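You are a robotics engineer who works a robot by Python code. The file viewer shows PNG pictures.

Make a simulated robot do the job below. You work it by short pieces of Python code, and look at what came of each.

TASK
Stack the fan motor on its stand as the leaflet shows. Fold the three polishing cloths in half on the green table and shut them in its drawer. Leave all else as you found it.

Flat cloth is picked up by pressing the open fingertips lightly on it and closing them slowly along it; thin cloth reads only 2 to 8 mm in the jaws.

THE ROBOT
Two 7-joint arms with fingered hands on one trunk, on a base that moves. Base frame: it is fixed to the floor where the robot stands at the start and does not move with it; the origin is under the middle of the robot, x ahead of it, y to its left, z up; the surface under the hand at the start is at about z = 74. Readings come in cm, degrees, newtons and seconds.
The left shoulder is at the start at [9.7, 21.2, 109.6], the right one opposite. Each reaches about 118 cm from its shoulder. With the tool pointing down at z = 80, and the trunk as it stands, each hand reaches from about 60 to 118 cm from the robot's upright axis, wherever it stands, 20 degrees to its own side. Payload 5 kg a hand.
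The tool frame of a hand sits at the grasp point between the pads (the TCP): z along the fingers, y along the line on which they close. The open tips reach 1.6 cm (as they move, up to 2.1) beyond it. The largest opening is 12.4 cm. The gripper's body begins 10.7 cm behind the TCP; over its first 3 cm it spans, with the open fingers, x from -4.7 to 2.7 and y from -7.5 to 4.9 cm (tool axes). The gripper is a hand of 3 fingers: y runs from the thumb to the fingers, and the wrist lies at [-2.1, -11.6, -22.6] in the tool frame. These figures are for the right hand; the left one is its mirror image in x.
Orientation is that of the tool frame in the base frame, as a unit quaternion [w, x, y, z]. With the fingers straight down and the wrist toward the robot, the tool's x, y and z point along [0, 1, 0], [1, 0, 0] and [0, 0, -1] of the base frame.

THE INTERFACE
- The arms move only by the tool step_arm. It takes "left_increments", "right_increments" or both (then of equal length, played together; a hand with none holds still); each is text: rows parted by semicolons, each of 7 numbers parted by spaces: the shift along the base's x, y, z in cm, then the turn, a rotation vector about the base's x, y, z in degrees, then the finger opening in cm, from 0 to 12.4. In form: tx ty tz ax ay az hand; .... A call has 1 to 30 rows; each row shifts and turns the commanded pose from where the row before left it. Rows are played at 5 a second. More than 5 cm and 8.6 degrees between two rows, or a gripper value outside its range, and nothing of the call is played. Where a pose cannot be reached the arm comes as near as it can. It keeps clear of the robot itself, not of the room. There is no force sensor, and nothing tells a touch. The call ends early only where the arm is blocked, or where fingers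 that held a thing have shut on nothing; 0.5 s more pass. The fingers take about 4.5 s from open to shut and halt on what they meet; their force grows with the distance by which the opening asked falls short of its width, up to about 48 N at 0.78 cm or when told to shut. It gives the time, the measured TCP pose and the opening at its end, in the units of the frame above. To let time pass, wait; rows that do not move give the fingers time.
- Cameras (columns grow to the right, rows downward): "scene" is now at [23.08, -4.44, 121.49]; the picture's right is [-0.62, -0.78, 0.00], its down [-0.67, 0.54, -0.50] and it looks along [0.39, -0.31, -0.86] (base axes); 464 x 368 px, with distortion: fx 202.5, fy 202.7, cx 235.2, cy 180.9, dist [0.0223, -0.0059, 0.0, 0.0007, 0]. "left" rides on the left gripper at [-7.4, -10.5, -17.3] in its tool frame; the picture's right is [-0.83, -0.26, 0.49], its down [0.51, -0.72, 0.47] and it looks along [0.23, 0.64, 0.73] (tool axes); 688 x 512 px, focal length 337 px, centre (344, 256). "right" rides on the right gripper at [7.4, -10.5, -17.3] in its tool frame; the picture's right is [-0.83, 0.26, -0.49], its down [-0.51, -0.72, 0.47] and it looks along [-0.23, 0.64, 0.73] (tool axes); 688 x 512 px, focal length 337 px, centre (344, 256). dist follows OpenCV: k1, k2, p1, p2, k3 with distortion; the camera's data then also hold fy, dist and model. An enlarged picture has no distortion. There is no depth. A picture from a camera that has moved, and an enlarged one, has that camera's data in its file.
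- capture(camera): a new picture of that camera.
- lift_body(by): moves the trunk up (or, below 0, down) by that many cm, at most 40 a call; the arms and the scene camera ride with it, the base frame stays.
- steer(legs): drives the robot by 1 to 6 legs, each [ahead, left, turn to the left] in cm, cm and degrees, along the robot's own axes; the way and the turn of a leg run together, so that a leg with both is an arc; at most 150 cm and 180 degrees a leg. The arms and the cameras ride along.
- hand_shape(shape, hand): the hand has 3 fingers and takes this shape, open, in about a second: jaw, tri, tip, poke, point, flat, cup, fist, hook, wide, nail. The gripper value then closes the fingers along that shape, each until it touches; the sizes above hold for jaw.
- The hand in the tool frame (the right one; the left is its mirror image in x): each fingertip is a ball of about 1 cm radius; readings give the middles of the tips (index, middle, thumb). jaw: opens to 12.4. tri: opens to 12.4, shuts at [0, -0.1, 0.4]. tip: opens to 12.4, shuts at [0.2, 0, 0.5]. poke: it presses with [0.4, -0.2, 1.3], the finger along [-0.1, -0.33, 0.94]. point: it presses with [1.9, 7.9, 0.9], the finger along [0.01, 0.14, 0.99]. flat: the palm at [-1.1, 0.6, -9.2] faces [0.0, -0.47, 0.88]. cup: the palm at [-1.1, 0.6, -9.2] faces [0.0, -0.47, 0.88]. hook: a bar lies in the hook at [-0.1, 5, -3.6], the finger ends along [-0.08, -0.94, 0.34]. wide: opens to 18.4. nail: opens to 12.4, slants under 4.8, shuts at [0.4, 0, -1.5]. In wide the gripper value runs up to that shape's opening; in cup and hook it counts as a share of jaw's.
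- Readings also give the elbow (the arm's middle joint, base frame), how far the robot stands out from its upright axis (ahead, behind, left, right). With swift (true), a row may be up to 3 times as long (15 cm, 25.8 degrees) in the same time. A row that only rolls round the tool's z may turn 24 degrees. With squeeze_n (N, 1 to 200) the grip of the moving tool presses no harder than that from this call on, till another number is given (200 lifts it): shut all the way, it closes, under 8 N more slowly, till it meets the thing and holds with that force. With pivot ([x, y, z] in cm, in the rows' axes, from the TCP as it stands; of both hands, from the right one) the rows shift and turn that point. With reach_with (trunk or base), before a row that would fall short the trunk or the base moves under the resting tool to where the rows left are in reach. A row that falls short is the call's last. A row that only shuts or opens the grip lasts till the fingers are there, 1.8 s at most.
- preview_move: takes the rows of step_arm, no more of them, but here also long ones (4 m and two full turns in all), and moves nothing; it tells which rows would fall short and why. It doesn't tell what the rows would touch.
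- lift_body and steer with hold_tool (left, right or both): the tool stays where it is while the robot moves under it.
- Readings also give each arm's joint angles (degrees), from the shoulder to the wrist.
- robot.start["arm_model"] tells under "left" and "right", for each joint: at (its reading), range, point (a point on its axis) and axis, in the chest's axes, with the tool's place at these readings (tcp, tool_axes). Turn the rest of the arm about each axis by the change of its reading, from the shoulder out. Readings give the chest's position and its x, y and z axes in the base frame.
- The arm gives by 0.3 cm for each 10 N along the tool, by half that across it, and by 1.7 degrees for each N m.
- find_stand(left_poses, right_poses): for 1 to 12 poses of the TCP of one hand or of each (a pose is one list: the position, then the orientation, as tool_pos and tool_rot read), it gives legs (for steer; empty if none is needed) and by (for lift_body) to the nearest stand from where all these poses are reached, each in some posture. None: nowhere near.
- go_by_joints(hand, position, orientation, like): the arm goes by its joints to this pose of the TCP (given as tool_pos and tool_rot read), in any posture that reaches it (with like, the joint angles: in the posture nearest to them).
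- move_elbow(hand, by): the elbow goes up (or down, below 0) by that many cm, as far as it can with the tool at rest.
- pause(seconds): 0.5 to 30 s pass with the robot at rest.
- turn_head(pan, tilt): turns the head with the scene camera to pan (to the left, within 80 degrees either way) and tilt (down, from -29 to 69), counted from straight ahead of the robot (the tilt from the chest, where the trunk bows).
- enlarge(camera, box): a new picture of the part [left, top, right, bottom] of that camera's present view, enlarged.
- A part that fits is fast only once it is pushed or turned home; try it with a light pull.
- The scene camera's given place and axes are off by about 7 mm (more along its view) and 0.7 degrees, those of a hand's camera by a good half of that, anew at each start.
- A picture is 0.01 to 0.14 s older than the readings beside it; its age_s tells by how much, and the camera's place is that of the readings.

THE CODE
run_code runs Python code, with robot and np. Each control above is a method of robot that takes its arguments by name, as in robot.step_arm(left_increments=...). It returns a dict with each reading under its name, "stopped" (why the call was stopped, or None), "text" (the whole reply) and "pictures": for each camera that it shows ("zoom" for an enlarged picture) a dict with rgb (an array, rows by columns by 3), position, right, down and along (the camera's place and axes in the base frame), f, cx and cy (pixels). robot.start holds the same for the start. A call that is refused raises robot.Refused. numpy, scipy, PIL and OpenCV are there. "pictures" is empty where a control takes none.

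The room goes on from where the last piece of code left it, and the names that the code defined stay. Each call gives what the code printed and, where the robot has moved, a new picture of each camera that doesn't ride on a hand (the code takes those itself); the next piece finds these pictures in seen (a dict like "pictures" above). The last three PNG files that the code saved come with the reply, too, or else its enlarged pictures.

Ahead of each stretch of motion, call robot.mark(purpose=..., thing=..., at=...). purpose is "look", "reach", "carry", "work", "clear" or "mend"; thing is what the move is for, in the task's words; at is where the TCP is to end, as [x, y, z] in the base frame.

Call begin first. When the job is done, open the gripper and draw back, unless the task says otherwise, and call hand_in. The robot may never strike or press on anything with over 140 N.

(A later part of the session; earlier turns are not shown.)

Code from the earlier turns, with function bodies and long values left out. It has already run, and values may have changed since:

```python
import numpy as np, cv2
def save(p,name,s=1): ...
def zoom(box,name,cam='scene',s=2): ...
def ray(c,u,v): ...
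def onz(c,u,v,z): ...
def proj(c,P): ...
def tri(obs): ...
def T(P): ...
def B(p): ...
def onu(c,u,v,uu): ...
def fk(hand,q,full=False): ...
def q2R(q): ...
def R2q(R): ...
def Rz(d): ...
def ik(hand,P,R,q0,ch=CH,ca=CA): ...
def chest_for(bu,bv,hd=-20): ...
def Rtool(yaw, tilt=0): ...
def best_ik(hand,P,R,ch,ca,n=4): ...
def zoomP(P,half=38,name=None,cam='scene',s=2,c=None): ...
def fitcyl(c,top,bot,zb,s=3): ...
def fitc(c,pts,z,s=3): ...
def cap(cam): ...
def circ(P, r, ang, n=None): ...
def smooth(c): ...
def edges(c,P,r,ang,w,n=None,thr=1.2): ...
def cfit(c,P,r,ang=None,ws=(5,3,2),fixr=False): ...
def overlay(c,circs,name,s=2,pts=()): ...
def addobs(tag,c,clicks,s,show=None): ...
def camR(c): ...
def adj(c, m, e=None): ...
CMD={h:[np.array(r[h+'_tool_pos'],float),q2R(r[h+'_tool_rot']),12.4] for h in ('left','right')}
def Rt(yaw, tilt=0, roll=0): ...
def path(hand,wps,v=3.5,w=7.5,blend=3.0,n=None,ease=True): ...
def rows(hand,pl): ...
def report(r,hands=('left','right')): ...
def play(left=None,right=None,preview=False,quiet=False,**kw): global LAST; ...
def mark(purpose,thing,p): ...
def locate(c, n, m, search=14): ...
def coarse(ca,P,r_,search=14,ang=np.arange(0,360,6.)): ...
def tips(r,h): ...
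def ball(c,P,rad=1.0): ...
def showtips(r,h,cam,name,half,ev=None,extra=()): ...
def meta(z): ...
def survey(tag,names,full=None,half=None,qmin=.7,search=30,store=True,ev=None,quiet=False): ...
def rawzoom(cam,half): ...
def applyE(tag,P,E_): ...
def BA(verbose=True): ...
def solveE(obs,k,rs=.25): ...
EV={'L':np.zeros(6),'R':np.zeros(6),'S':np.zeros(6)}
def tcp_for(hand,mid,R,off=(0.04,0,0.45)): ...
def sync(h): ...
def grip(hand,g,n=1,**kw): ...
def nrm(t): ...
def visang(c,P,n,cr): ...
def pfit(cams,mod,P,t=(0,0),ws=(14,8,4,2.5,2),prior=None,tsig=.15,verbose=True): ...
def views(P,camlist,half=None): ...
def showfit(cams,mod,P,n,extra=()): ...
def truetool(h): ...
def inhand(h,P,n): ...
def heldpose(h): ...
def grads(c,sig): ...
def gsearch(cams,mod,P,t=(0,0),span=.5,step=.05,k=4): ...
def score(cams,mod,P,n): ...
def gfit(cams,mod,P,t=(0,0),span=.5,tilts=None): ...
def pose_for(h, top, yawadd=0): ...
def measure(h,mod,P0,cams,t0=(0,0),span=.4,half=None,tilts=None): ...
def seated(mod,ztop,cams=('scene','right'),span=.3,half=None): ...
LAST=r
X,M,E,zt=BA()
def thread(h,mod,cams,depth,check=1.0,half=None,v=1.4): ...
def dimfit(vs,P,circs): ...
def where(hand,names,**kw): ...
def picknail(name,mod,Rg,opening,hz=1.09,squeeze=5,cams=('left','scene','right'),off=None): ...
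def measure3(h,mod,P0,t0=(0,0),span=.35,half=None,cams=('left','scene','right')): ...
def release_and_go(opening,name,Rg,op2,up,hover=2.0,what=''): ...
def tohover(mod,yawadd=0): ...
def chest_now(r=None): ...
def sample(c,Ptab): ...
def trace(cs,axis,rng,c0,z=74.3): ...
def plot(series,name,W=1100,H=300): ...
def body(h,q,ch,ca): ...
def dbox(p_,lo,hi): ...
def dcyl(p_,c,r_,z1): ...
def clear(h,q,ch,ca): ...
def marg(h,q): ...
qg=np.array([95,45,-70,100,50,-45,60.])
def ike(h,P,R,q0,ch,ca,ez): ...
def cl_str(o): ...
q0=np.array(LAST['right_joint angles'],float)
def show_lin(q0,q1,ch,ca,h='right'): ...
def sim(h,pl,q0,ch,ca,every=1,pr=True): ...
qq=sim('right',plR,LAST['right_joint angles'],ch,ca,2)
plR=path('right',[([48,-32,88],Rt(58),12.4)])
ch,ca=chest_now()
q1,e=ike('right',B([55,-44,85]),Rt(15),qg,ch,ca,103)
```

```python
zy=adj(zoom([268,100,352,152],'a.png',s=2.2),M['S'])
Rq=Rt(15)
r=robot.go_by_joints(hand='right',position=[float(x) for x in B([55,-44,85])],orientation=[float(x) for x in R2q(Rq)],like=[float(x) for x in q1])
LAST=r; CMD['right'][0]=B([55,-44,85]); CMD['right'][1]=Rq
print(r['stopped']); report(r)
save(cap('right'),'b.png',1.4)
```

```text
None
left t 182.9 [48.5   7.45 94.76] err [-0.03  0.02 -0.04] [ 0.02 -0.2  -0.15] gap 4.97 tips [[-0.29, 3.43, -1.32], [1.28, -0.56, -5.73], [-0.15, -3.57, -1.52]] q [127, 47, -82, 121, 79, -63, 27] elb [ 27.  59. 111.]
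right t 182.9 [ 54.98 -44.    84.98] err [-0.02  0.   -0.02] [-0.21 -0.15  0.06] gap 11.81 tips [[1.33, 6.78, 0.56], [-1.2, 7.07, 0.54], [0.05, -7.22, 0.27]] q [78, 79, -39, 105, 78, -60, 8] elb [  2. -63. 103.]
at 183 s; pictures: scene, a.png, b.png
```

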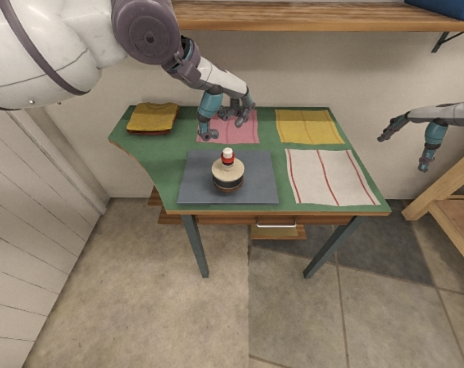

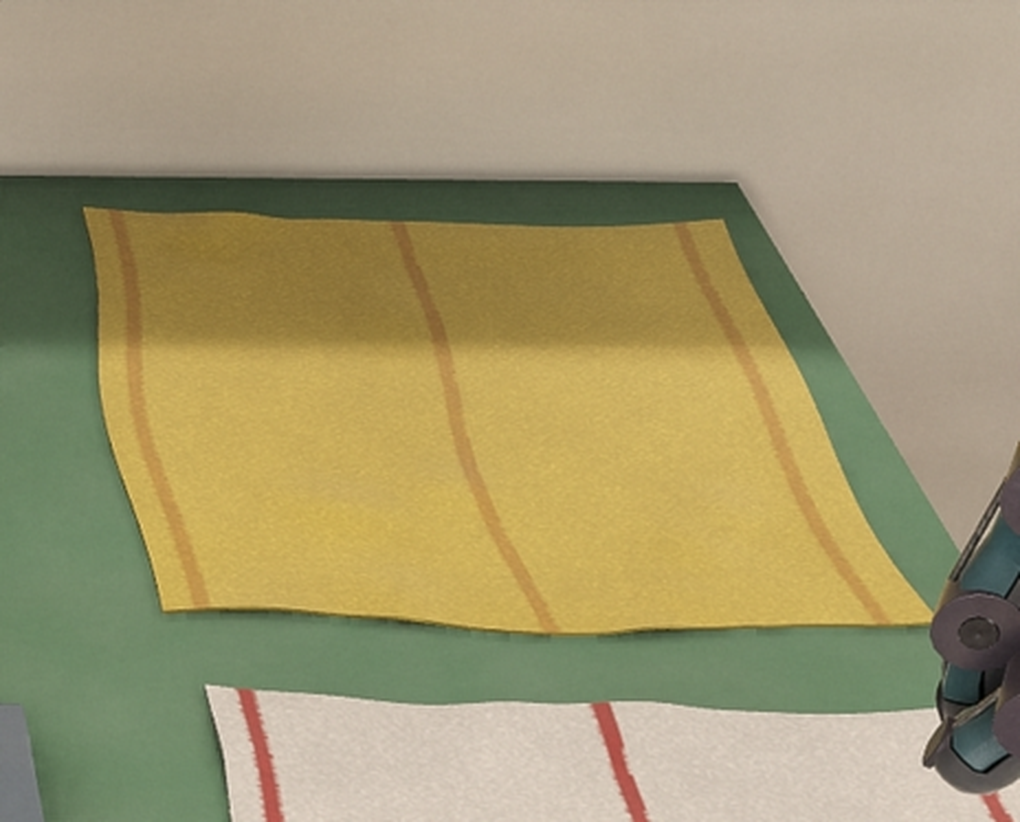

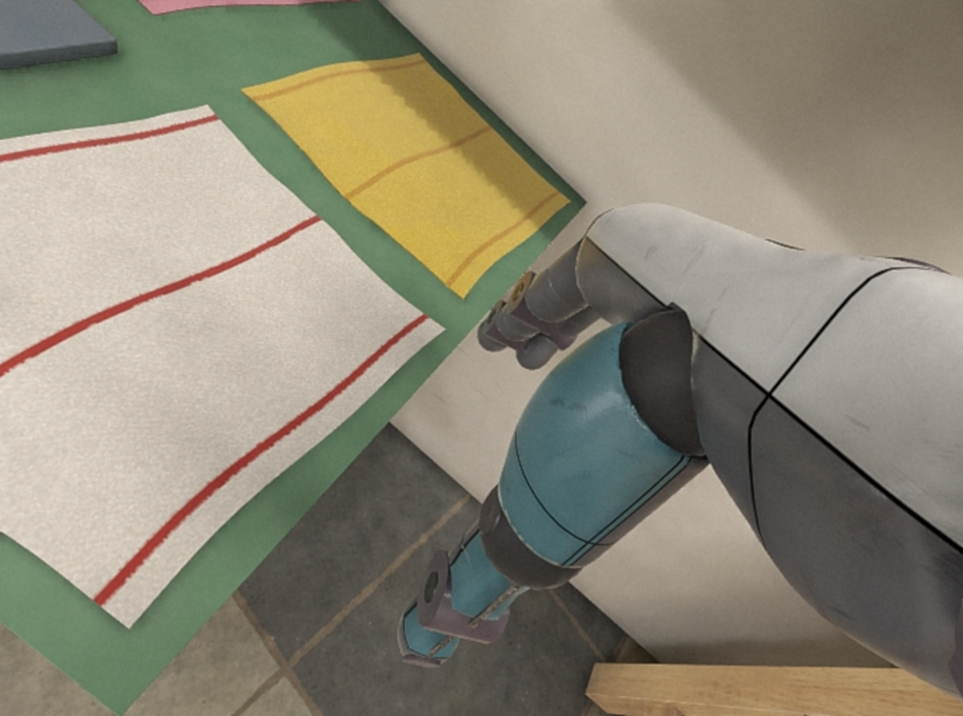

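```python
cr=adj(cap('right'),M['R'],EV['R'])
Y={}
for n_,(a_,b_) in dict(FL=((419,53),(83,207)),FR=((570,200),(723,219)),NL=((241,89),(163,610)),FM=((490,128),(400,223)),tabFR=((586,202),(737,182))).items():
    P_,e_=tri([(cr,a_[0]/1.4,a_[1]/1.4),(zy,b_[0]/2.2,b_[1]/2.2)]); print(n_,T(P_),e_, T(onz(zy,b_[0]/2.2,b_[1]/2.2,74.35)))
S0=adj(cap('scene'),M['S'])
zs0=adj(zoom([380,0,464,66],'c.png',s=1.6),M['S'])
robot.mark(purpose='look',thing='floor beside the robot',at=[float(x) for x in CMD['right'][0].round(1)])
r=robot.turn_head(pan=-78,tilt=62); LAST=r
c=adj(cap('scene'),M['S']); 
gp=[B([u_,v_,0]) for u_ in (-50,-15,20) for v_ in (-25,-50,-75,-100)]
overlay(c,[(B([-14,-42,0]),32)],'a.png',s=2,pts=gp)
```

```text
FL [ 97.1  -13.27  74.3 ] [0.03, 0.03] [ 97.08 -13.26  74.35]
FR [ 96.71 -38.    74.41] [0.0, 0.0] [ 96.81 -38.05  74.35]
NL [ 71.95 -12.74  74.29] [0.04, 0.04] [ 71.94 -12.72  74.35]
FM [ 96.14 -25.38  74.3 ] [0.07, 0.07] [ 96.19 -25.39  74.35]
tabFR [ 99.89 -39.57  74.15] [0.08, 0.08] [ 99.68 -39.45  74.35]
at 185 s; pictures: scene, c.png, a.png
```

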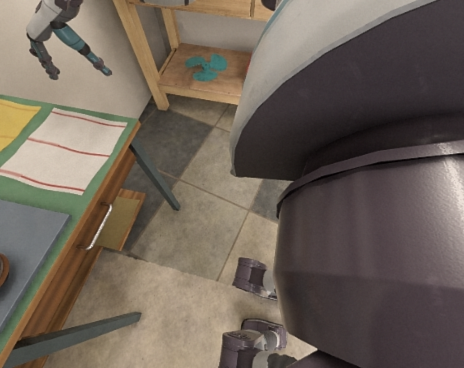

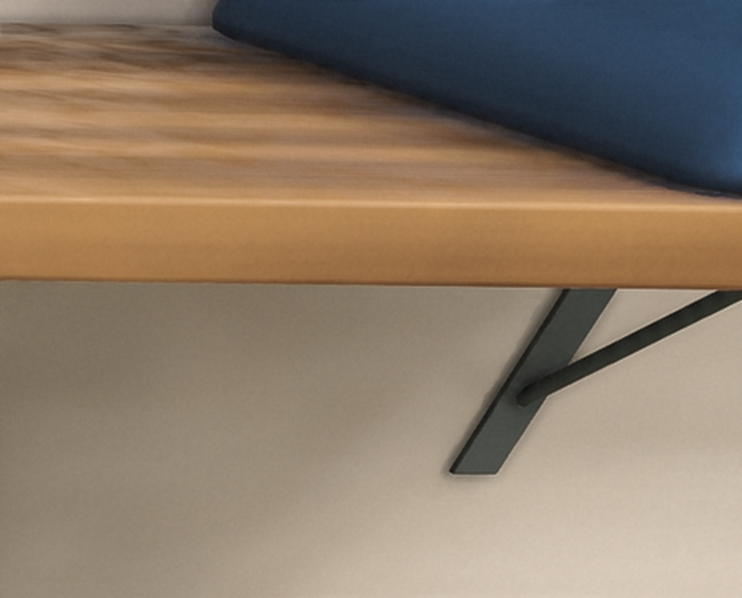

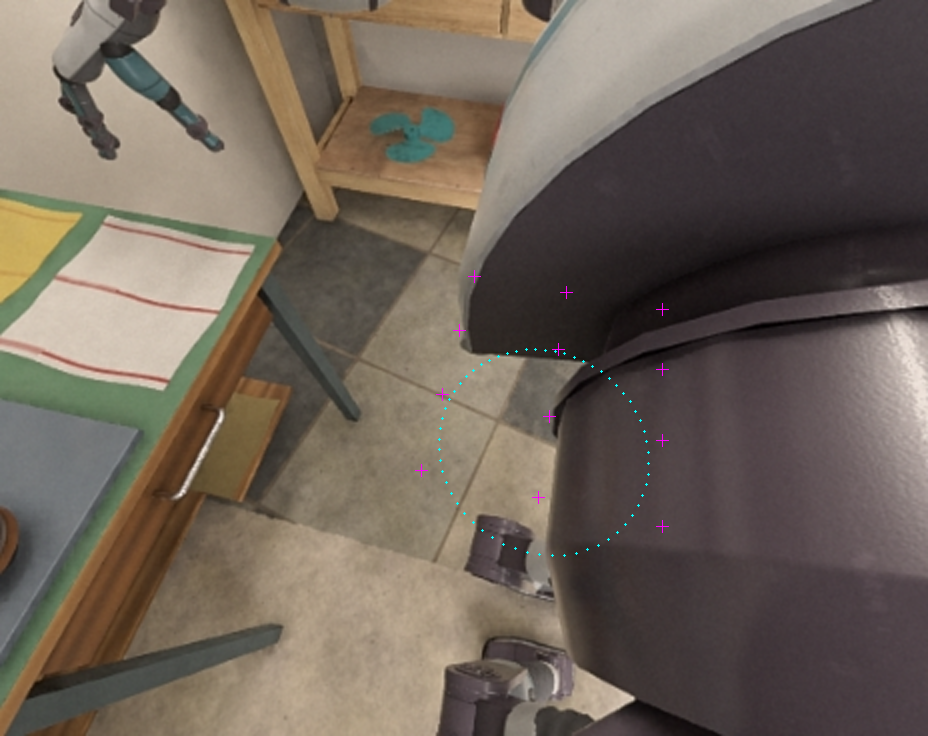

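```python
mark('reach','white polishing cloth',[51,-28,95])
r=robot.turn_head(pan=2,tilt=46)
r=robot.steer(legs=[[0,-47,9.4]],hold_tool='right'); LAST=r
print(r['stopped']); sync('left'); sync('right'); report(r)
bx=r['robot x, y, heading']; print('base',T([bx[0],bx[1],0]),bx[2]+20,T(r['chest position']))
c=adj(cap('scene'),M['S'])
WC=dict(FL=[68.15,-13.55,74.33],FR=[68.0,-38.45,74.33],NR=[42.8,-37.8,74.33],NL=[43.0,-12.92,74.33])
z_=adj(zoomP(B([62,-25,74]),80,None,c=c),M['S'])
overlay(z_,[],'a.png',s=2.2,pts=[B(p_) for p_ in WC.values()]+[B([97.1,-13.27,74.33]),B([96.75,-38,74.33]),B([71.95,-12.74,74.33])])
```

```text
None
left t 196.4 [ 51.35 -29.36  94.78] err [0. 0. 0.] [0. 0. 0.] gap 4.97 tips [[-0.29, 3.43, -1.32], [1.28, -0.56, -5.73], [-0.15, -3.57, -1.52]] q [127, 47, -82, 121, 79, -63, 27] elb [ 22.  18. 111.]
right t 196.4 [ 54.59 -44.9   84.98] err [0. 0. 0.] [0. 0. 0.] gap 11.81 tips [[1.33, 6.78, 0.56], [-1.2, 7.07, 0.54], [0.05, -7.22, 0.27]] q [89, 47, -50, 129, 44, -95, 57] elb [ 33. -89.  91.]
base [-14.28 -42.02   0.  ] 9.0 [ -5.9  -40.43 110.63]
at 196 s; pictures: scene, a.png
```

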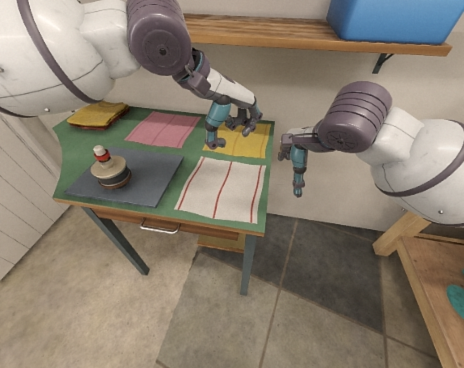

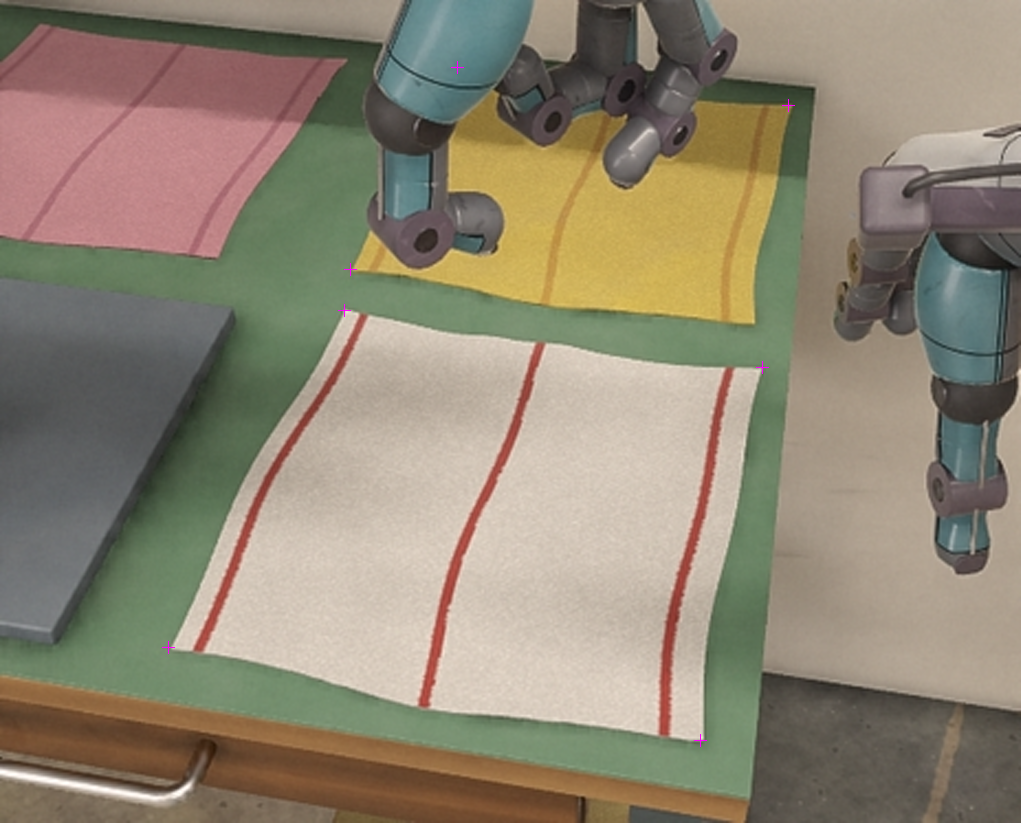

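```python
zp=adj(zoom([118,102,206,156],'a.png',s=2.2),M['S'])
mark('reach','white polishing cloth',[64.8,-16,76])
r=robot.hand_shape(shape='jaw',hand='left'); r=robot.hand_shape(shape='jaw',hand='right'); LAST=r
CMD['left'][2]=12.4; CMD['right'][2]=12.4
report(r)
ch,ca=chest_now()
RL,RR=Rt(-6),Rt(12)
def both(wl,wr,**kw):
    n=max(len(path('left',wl,**kw)),len(path('right',wr,**kw))); kw['n']=n
    return dict(left=path('left',wl,**kw),right=path('right',wr,**kw))
pp=both([([62,-17,84],RL,5),([64.8,-16.1,78],RL,4.4)],[([63,-37,81],RR,5),([64.6,-36.2,78],RR,4.4)],v=2.2)
for h in pp: sim(h,pp[h],LAST[h+'_joint angles'],ch,ca,4)
r=play(**pp,preview=True)
```

```text
left t 198.3 [ 51.35 -29.33  94.78] err [-0.    0.03  0.  ] [0. 0. 0.] gap 12.24 tips [[-0.92, 7.08, 0.43], [1.6, 7.26, 0.47], [0.02, -7.31, 0.22]] q [127, 47, -82, 121, 79, -63, 27] elb [ 22.  18. 111.]
right t 198.3 [ 54.58 -44.88  84.99] err [-0.01  0.02  0.01] [0. 0. 0.] gap 11.81 tips [[0.79, 6.74, 0.53], [-1.54, 7.11, 0.57], [0.05, -7.22, 0.27]] q [89, 48, -50, 129, 44, -95, 57] elb [ 33. -89.  91.]
l 0 [ 52. -29.  94.] [127, 47, -82, 120, 78, -63, 28] e0.0 el [ 22.  18. 111.] s 17 w 45 m 21 t 24
l 4 [ 57. -23.  89.] [124, 49, -85, 117, 68, -64, 40] e0.0 el [ 21.  19. 109.] s 15 w 40 m 17 t 19
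l 8 [ 61. -18.  84.] [121, 48, -87, 111, 58, -66, 52] e0.0 el [ 21.  19. 107.] s 15 w 36 m 13 t 14
l 12 [ 65. -16.  78.] [116, 46, -89, 104, 54, -61, 51] e0.0 el [ 22.  18. 104.] s 16 w 32 m 8 t 8
r 0 [ 55. -44.  85.] [89, 47, -50, 128, 44, -95, 57] e0.0 el [ 33. -89.  91.] s 19 w 42 m 44 t 15
r 4 [ 59. -41.  83.] [91, 42, -53, 122, 40, -94, 56] e0.0 el [ 35. -85.  90.] s 18 w 38 m 40 t 13
r 8 [ 62. -38.  81.] [92, 37, -55, 115, 37, -92, 56] e0.0 el [ 37. -82.  89.] s 17 w 35 m 36 t 11
r 12 [ 65. -36.  78.] [91, 34, -57, 110, 35, -89, 55] e0.0 el [ 37. -80.  88.] s 16 w 32 m 34 t 8
13 every row is in reach
left fingertips at the last pose, as now bent (base frame): [[61.3, -41.2, 77.6], [62.5, -39.0, 77.5], [48.8, -34.1, 77.8]]
right fingertips at the last pose, as now bent (base frame): [[55.2, -56.2, 77.5], [55.1, -58.5, 77.5], [41.1, -55.0, 77.8]]
at 198 s; pictures: scene, a.png
```

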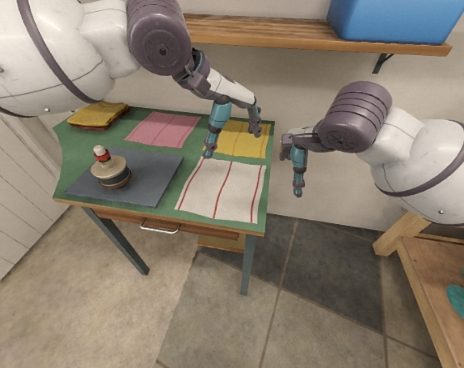

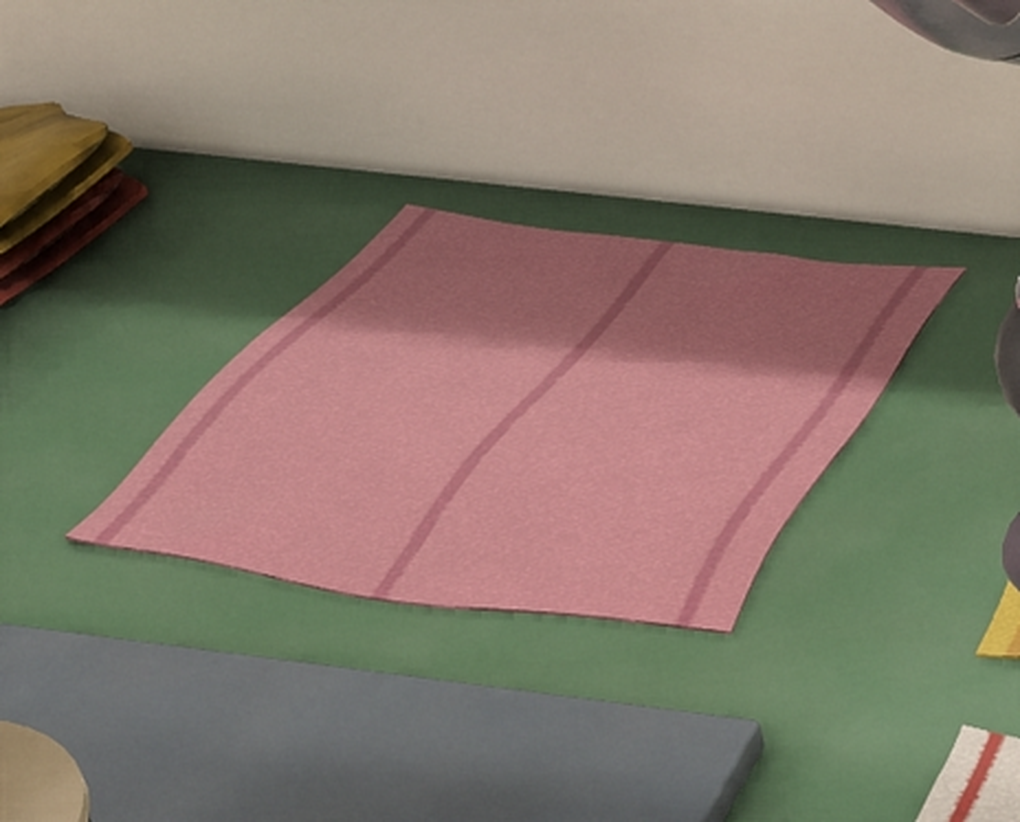

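```python
PK={n_:T(onz(zp,x/2.2,y/2.2,74.35)) for n_,(x,y) in dict(FL=(406,205),FR=(965,268),NL=(66,537),NR=(731,631),FM=(668,243),NM=(379,597)).items()}; print(PK)
r=play(**pp)
z_=showtips(LAST,'left','right','a.png',110,EV['R'])
z_=showtips(LAST,'right','left','b.png',110,EV['L'])
z_=zoomP(B([62,-25,76]),60,'c.png')
for h in ('left','right'): print(h,T(tips(LAST,h)))
```

```text
{'FL': array([96.8 , 20.14, 74.35]), 'FR': array([96.58, -4.71, 74.35]), 'NL': array([71.92, 20.78, 74.35]), 'NR': array([71.46, -4.27, 74.35]), 'FM': array([96.03,  8.02, 74.35]), 'NM': array([70.85,  8.31, 74.35])}
left t 201.4 [ 64.78 -16.07  78.  ] err [-0.02  0.03  0.  ] [0.16 0.02 0.11] gap 4.46 tips [[-0.96, 3.09, 0.5], [1.51, 3.05, 0.55], [0.05, -3.27, 0.3]] q [116, 46, -88, 104, 54, -61, 51] elb [ 22.  18. 104.]
right t 201.4 [ 64.6  -36.09  77.95] err [ 0.    0.11 -0.05] [0.11 0.2  0.13] gap 6.84 tips [[0.75, 3.15, 0.46], [-1.67, 3.22, 0.47], [0.07, -5.69, 0.4]] q [91, 34, -56, 109, 35, -89, 54] elb [ 37. -80.  87.]
left [[ 67.76 -17.34  77.5 ]
 [ 67.97 -14.88  77.45]
 [ 61.54 -15.69  77.7 ]]
right [[ 67.52 -34.7   77.48]
 [ 68.1  -37.05  77.47]
 [ 59.02 -37.22  77.57]]
at 202 s; pictures: scene, a.png, b.png, c.png
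```

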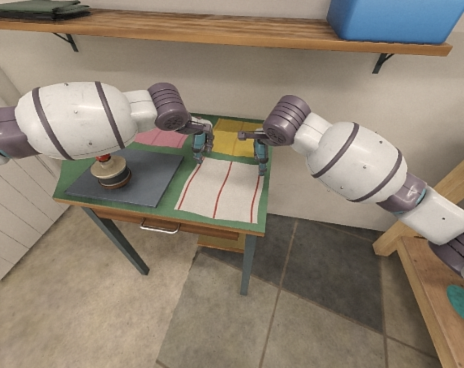

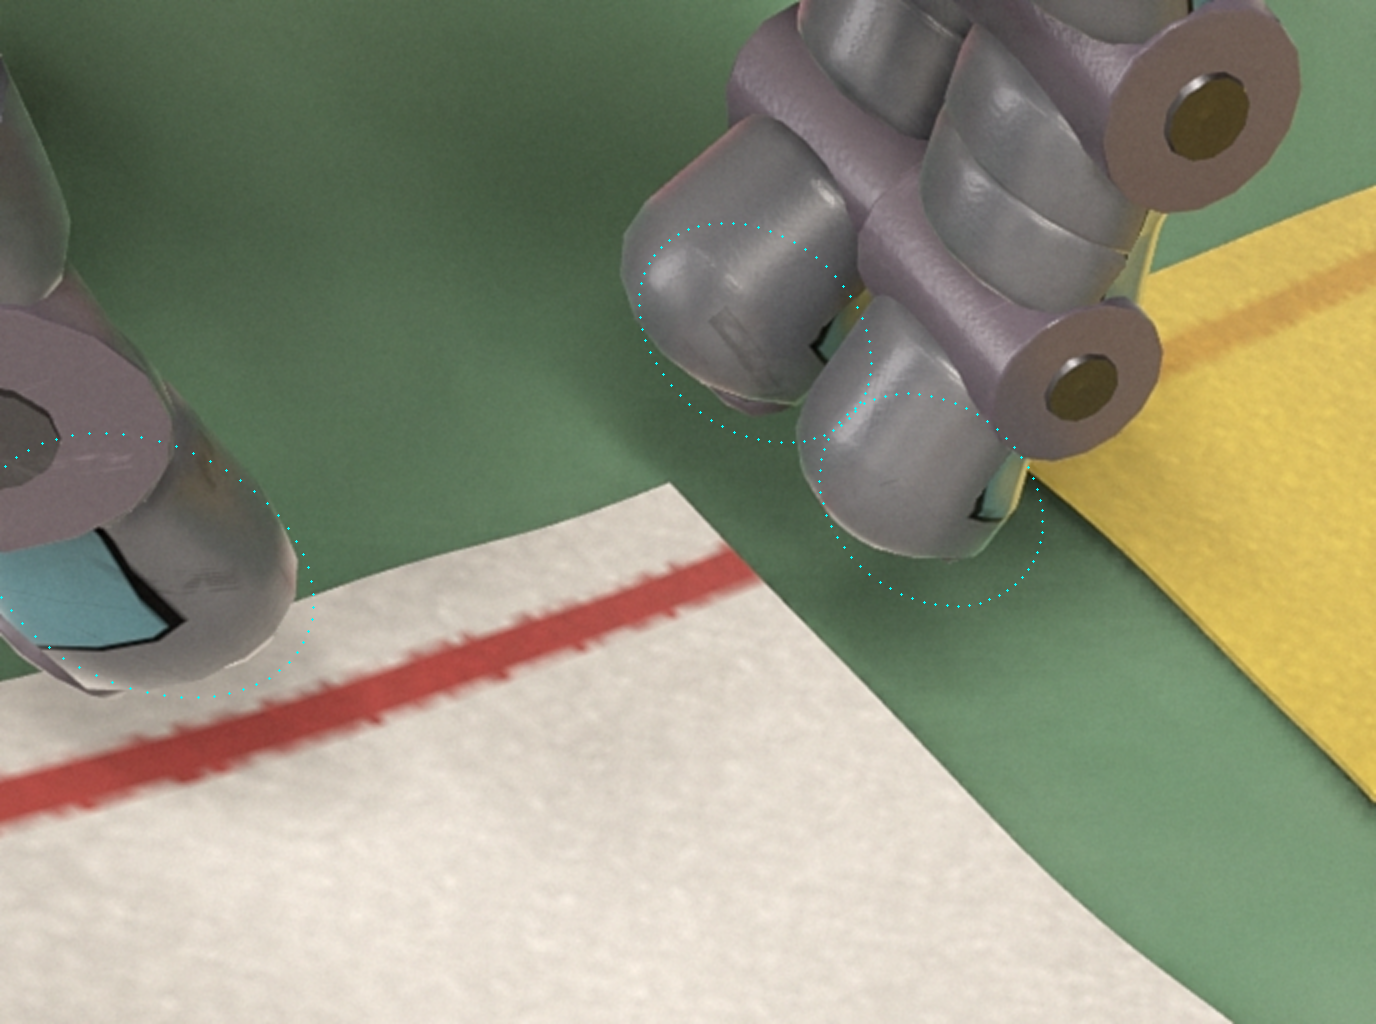

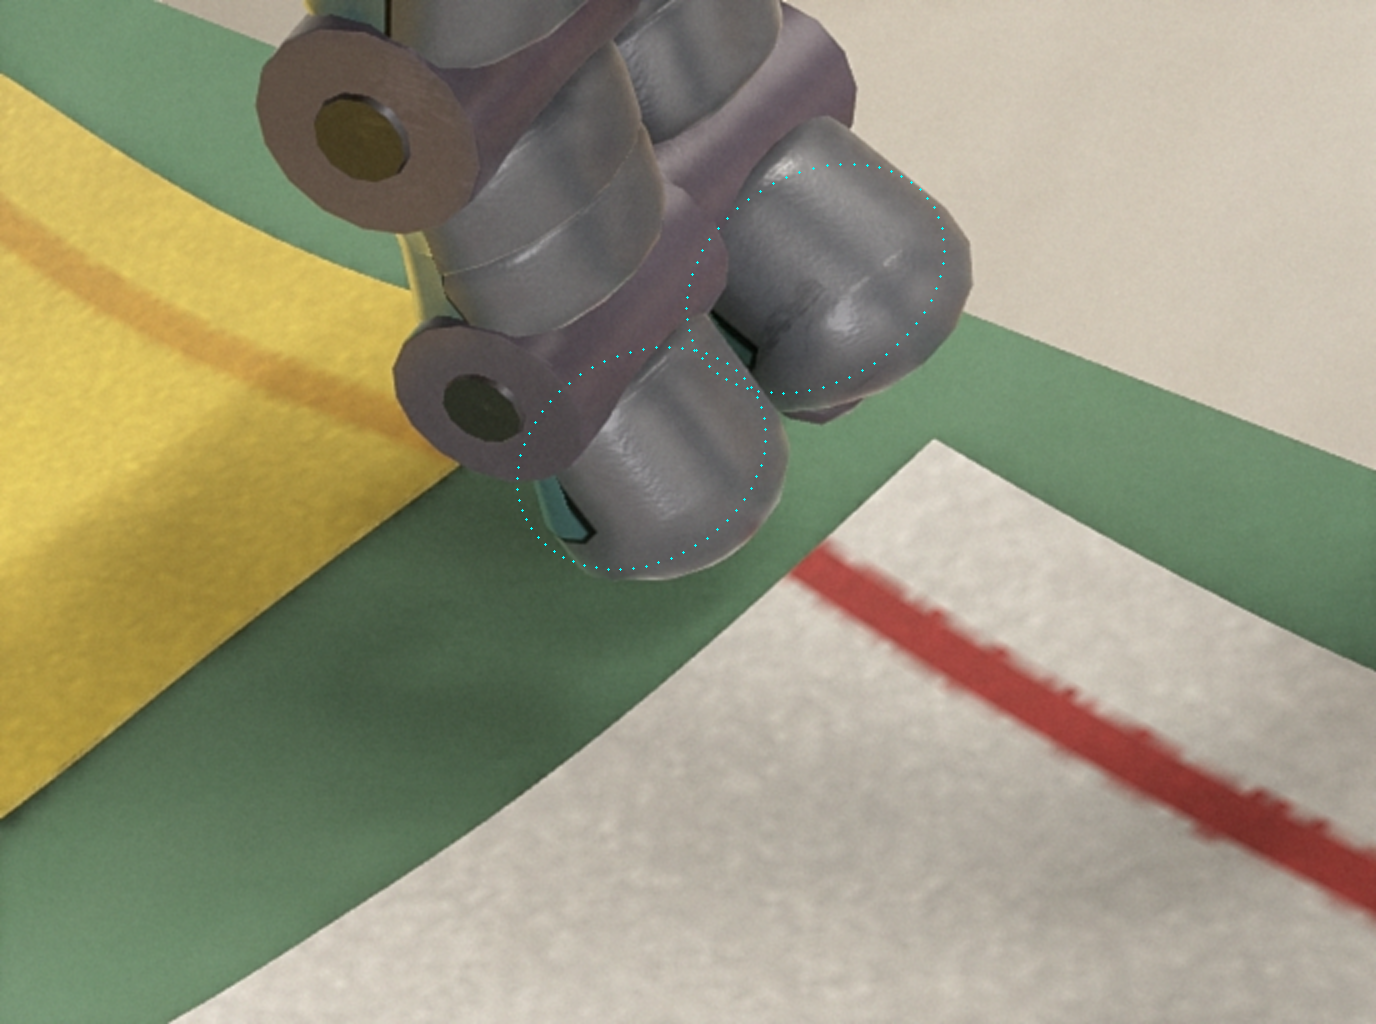

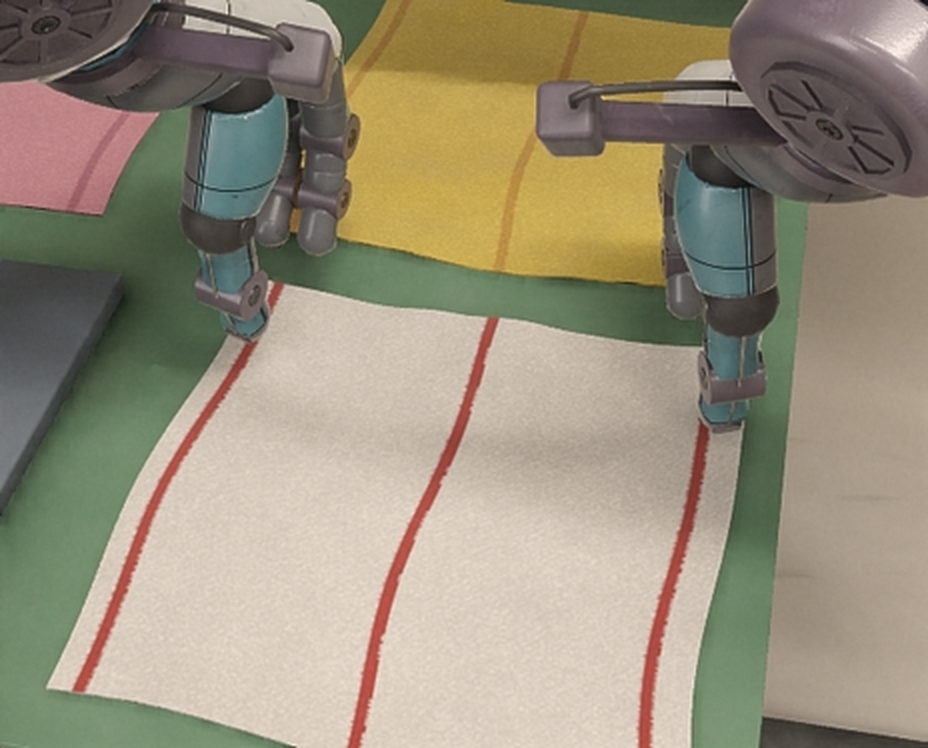

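```python
r=robot.capture(camera='right'); print([k for k in r]); 
if 'right_fingertips' in r: LAST=r; report(r)
save(r['pictures']['right'],'a.png',1.4); save(cap('left'),'b.png',1.4)
print(r['text'][:1500])
```

```text
['stopped', 'text', 'taken', 'pictures']
taken
at 202 s; pictures: a.png, b.png
```

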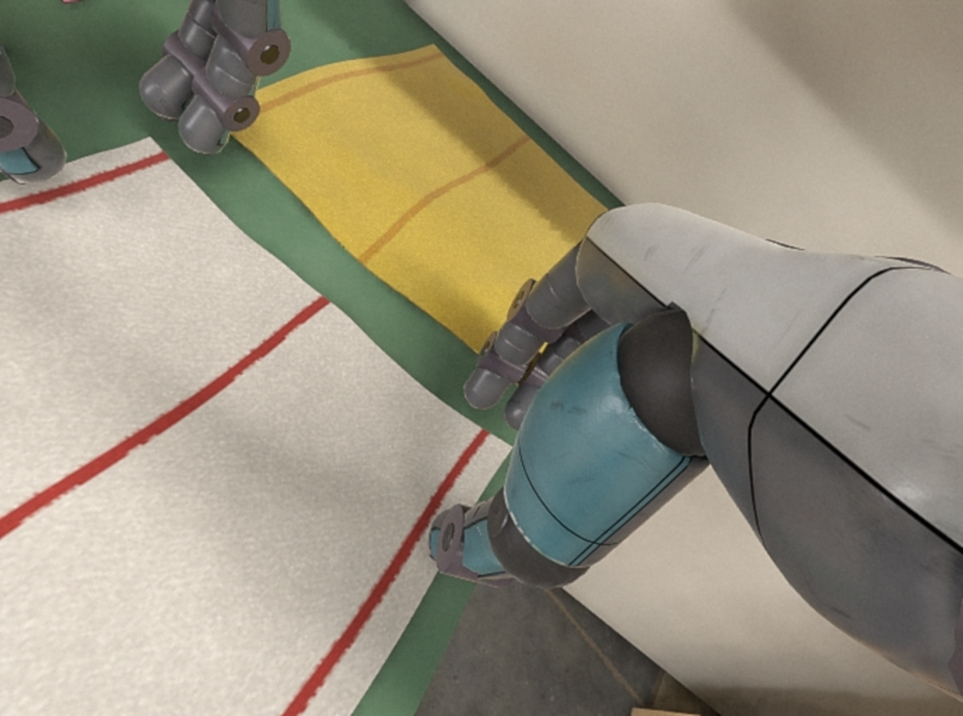

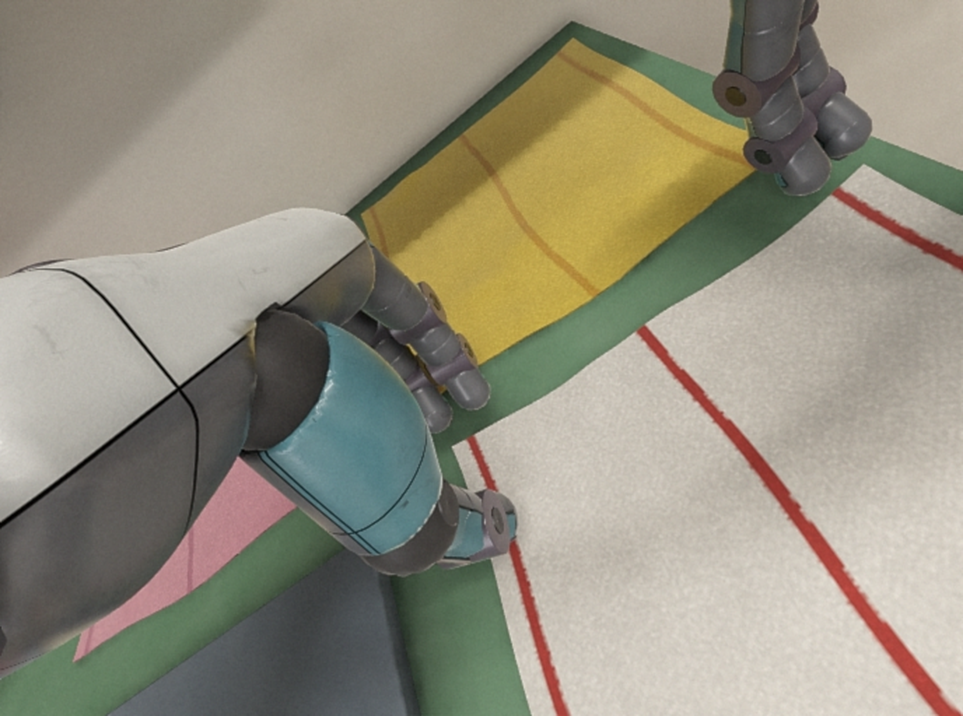

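```python
pp=both([([64.8,-16.1,75.9],RL,4.4)],[([64.7,-35.7,76.15],RR,4.4)],v=0.7)
r=play(**pp,squeeze_n=25)
for h in ('left','right'): print(h,T(tips(LAST,h)))
z_=showtips(LAST,'left','right','a.png',110,EV['R'])
z_=showtips(LAST,'right','left','b.png',110,EV['L'])
```

```text
left t 203.2 [ 64.79 -16.11  75.87] err [-0.01 -0.01 -0.03] [ 0.18 -0.14  0.11] gap 4.43 tips [[-0.76, 3.09, 0.52], [1.51, 3.05, 0.55], [0.05, -3.27, 0.3]] q [115, 46, -89, 104, 52, -60, 52] elb [ 22.  18. 103.]
right t 203.2 [ 64.72 -35.63  76.06] err [ 0.02  0.07 -0.09] [0.11 0.2  0.13] gap 4.39 tips [[0.83, 3.05, 0.52], [-1.64, 3.06, 0.49], [-0.04, -3.33, 0.47]] q [89, 34, -57, 108, 33, -87, 54] elb [ 37. -79.  86.]
left [[ 67.79 -17.18  75.35]
 [ 67.98 -14.92  75.33]
 [ 61.54 -15.73  75.56]]
right [[ 67.53 -34.18  75.53]
 [ 68.06 -36.59  75.56]
 [ 61.47 -36.37  75.6 ]]
at 203 s; pictures: scene, a.png, b.png
```

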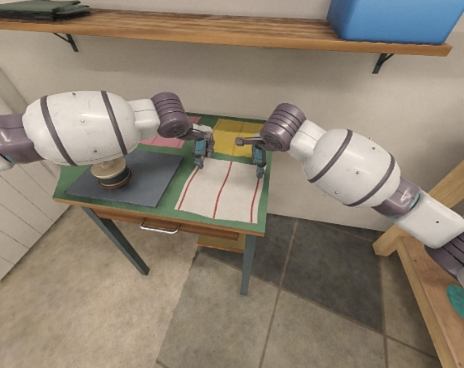

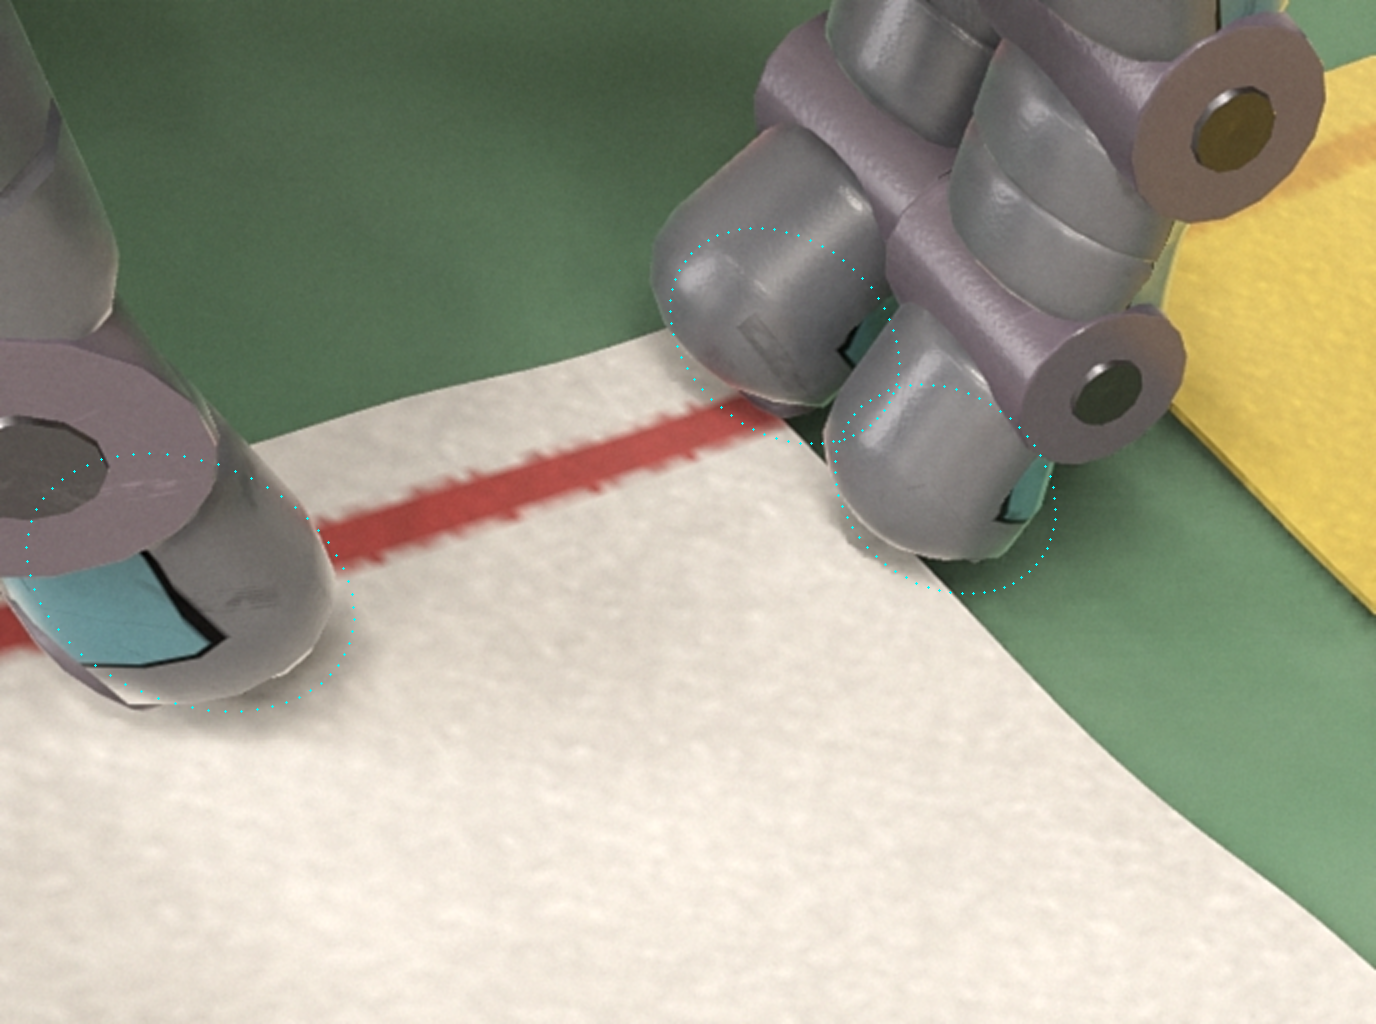

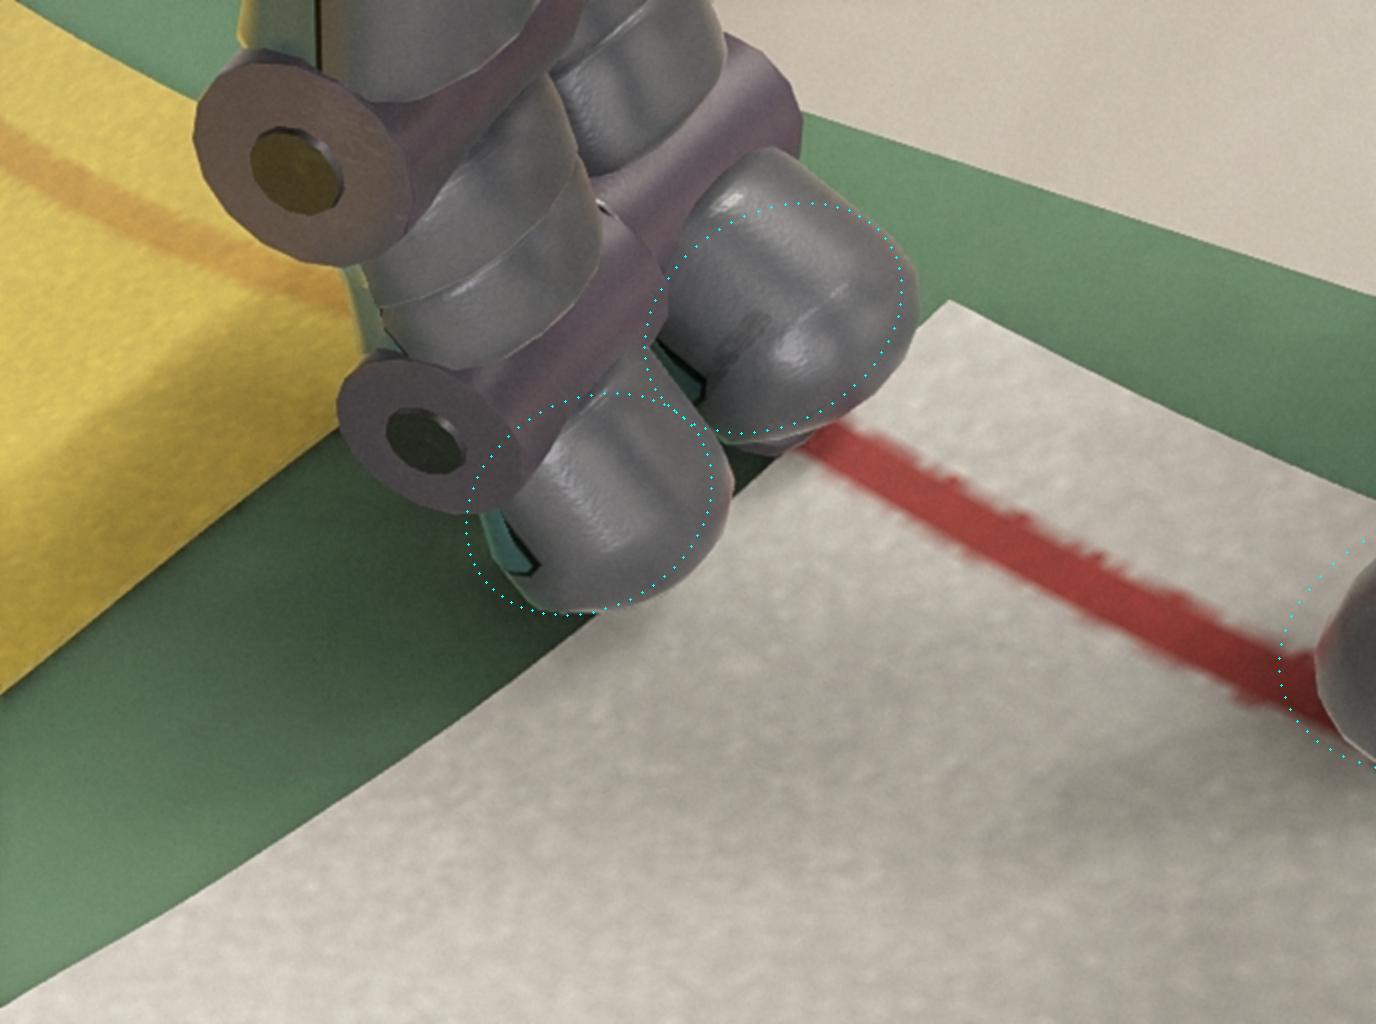

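```python
pp=both([([64.7,-16.1,75.5],RL,4.4)],[([64.6,-35.7,75.72],RR,4.4)],v=0.25)
r=play(**pp)
for h in ('left','right'): print(h,T(tips(LAST,h)))
z_=zoomP(B([64.7,-16,75]),130,'a.png',cam='right',s=1.4)
z_=zoomP(B([65,-35.7,75]),130,'b.png',cam='left',s=1.4)
```

```text
left t 204.3 [ 64.65 -16.05  75.58] err [-0.05  0.05  0.08] [ 0.18 -0.14  0.11] gap 4.43 tips [[-0.76, 3.09, 0.52], [1.4, 3.17, 0.53], [-0.04, -3.24, 0.36]] q [115, 46, -89, 104, 52, -59, 52] elb [ 22.  18. 103.]
right t 204.3 [ 64.61 -35.65  75.93] err [0.01 0.05 0.21] [0.06 0.1  0.13] gap 4.43 tips [[0.83, 3.18, 0.56], [-1.61, 3.18, 0.42], [-0.04, -3.33, 0.47]] q [89, 34, -57, 109, 33, -87, 55] elb [ 37. -79.  86.]
left [[ 67.64 -17.12  75.06]
 [ 67.95 -14.98  75.06]
 [ 61.42 -15.75  75.21]]
right [[ 67.54 -34.17  75.37]
 [ 68.06 -36.56  75.5 ]
 [ 61.36 -36.39  75.46]]
at 204 s; pictures: scene, a.png, b.png
```

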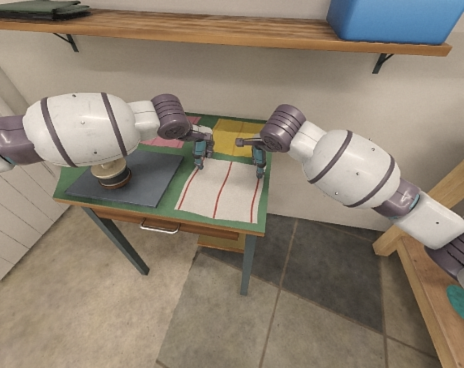

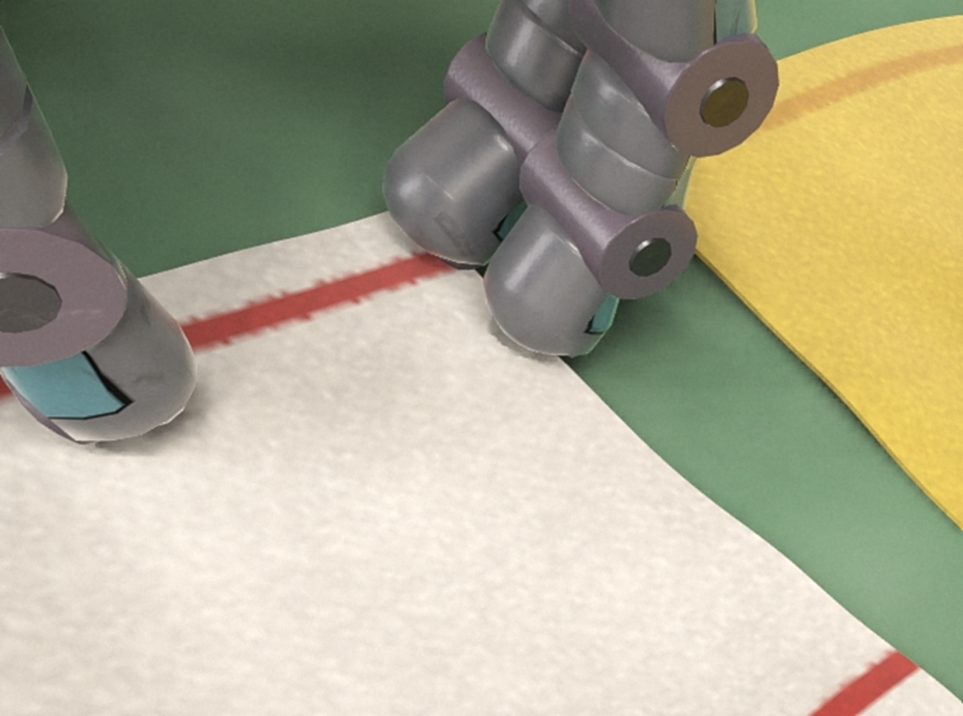

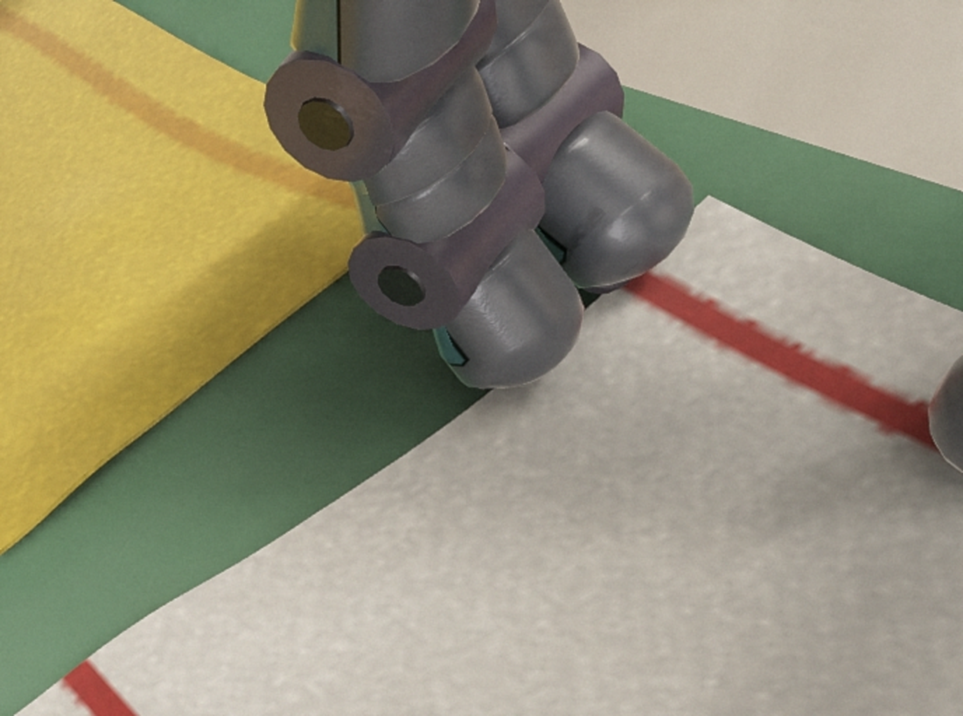

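```python
mark('work','white polishing cloth',[62.5,-16,75.5])
def gather(hand,g1,z=None,step=0.3,keep=1.0):
    # close to g1; keep=1: thumb stays put, -1: fingers stay put, 0: symmetric
    P0,R0,g0=CMD[hand]; n=int(np.ceil(abs(g0-g1)/step-1e-6)); out=[]
    for k in range(1,n+1):
        g=g0+(g1-g0)*k/n; P_=P0-keep*R0[:,1]*(g0-g)/2
        if z is not None: P_=P_.copy(); P_[2]=z
        out.append((P_,R0,g))
    return out
ZC=dict(left=75.48,right=75.88)
r=play(left=gather('left',2.0,ZC['left']),right=gather('right',2.0,ZC['right']))
z_=zoomP(B([63.7,-16,75]),130,'a.png',cam='right',s=1.4)
z_=zoomP(B([63.7,-35.7,75]),130,'b.png',cam='left',s=1.4)
z_=zoomP(B([58,-25,76]),60,'c.png')
```

```text
left t 206.4 [ 63.42 -15.99  75.46] err [-0.08 -0.02 -0.02] [0.16 0.02 0.11] gap 1.94 tips [[-0.9, 1.21, 0.15], [1.54, 1.3, 0.03], [-0.22, -0.71, -0.02]] q [114, 47, -89, 106, 51, -60, 53] elb [ 21.  19. 103.]
right t 206.4 [ 63.39 -35.9   75.87] err [-0.03  0.05 -0.01] [0.06 0.1  0.13] gap 1.8 tips [[0.83, 1.51, 0.31], [-1.57, 1.67, 0.27], [0.04, -1.06, 0.11]] q [89, 35, -58, 110, 33, -88, 56] elb [ 37. -80.  86.]
at 207 s; pictures: scene, a.png, b.png, c.png
```

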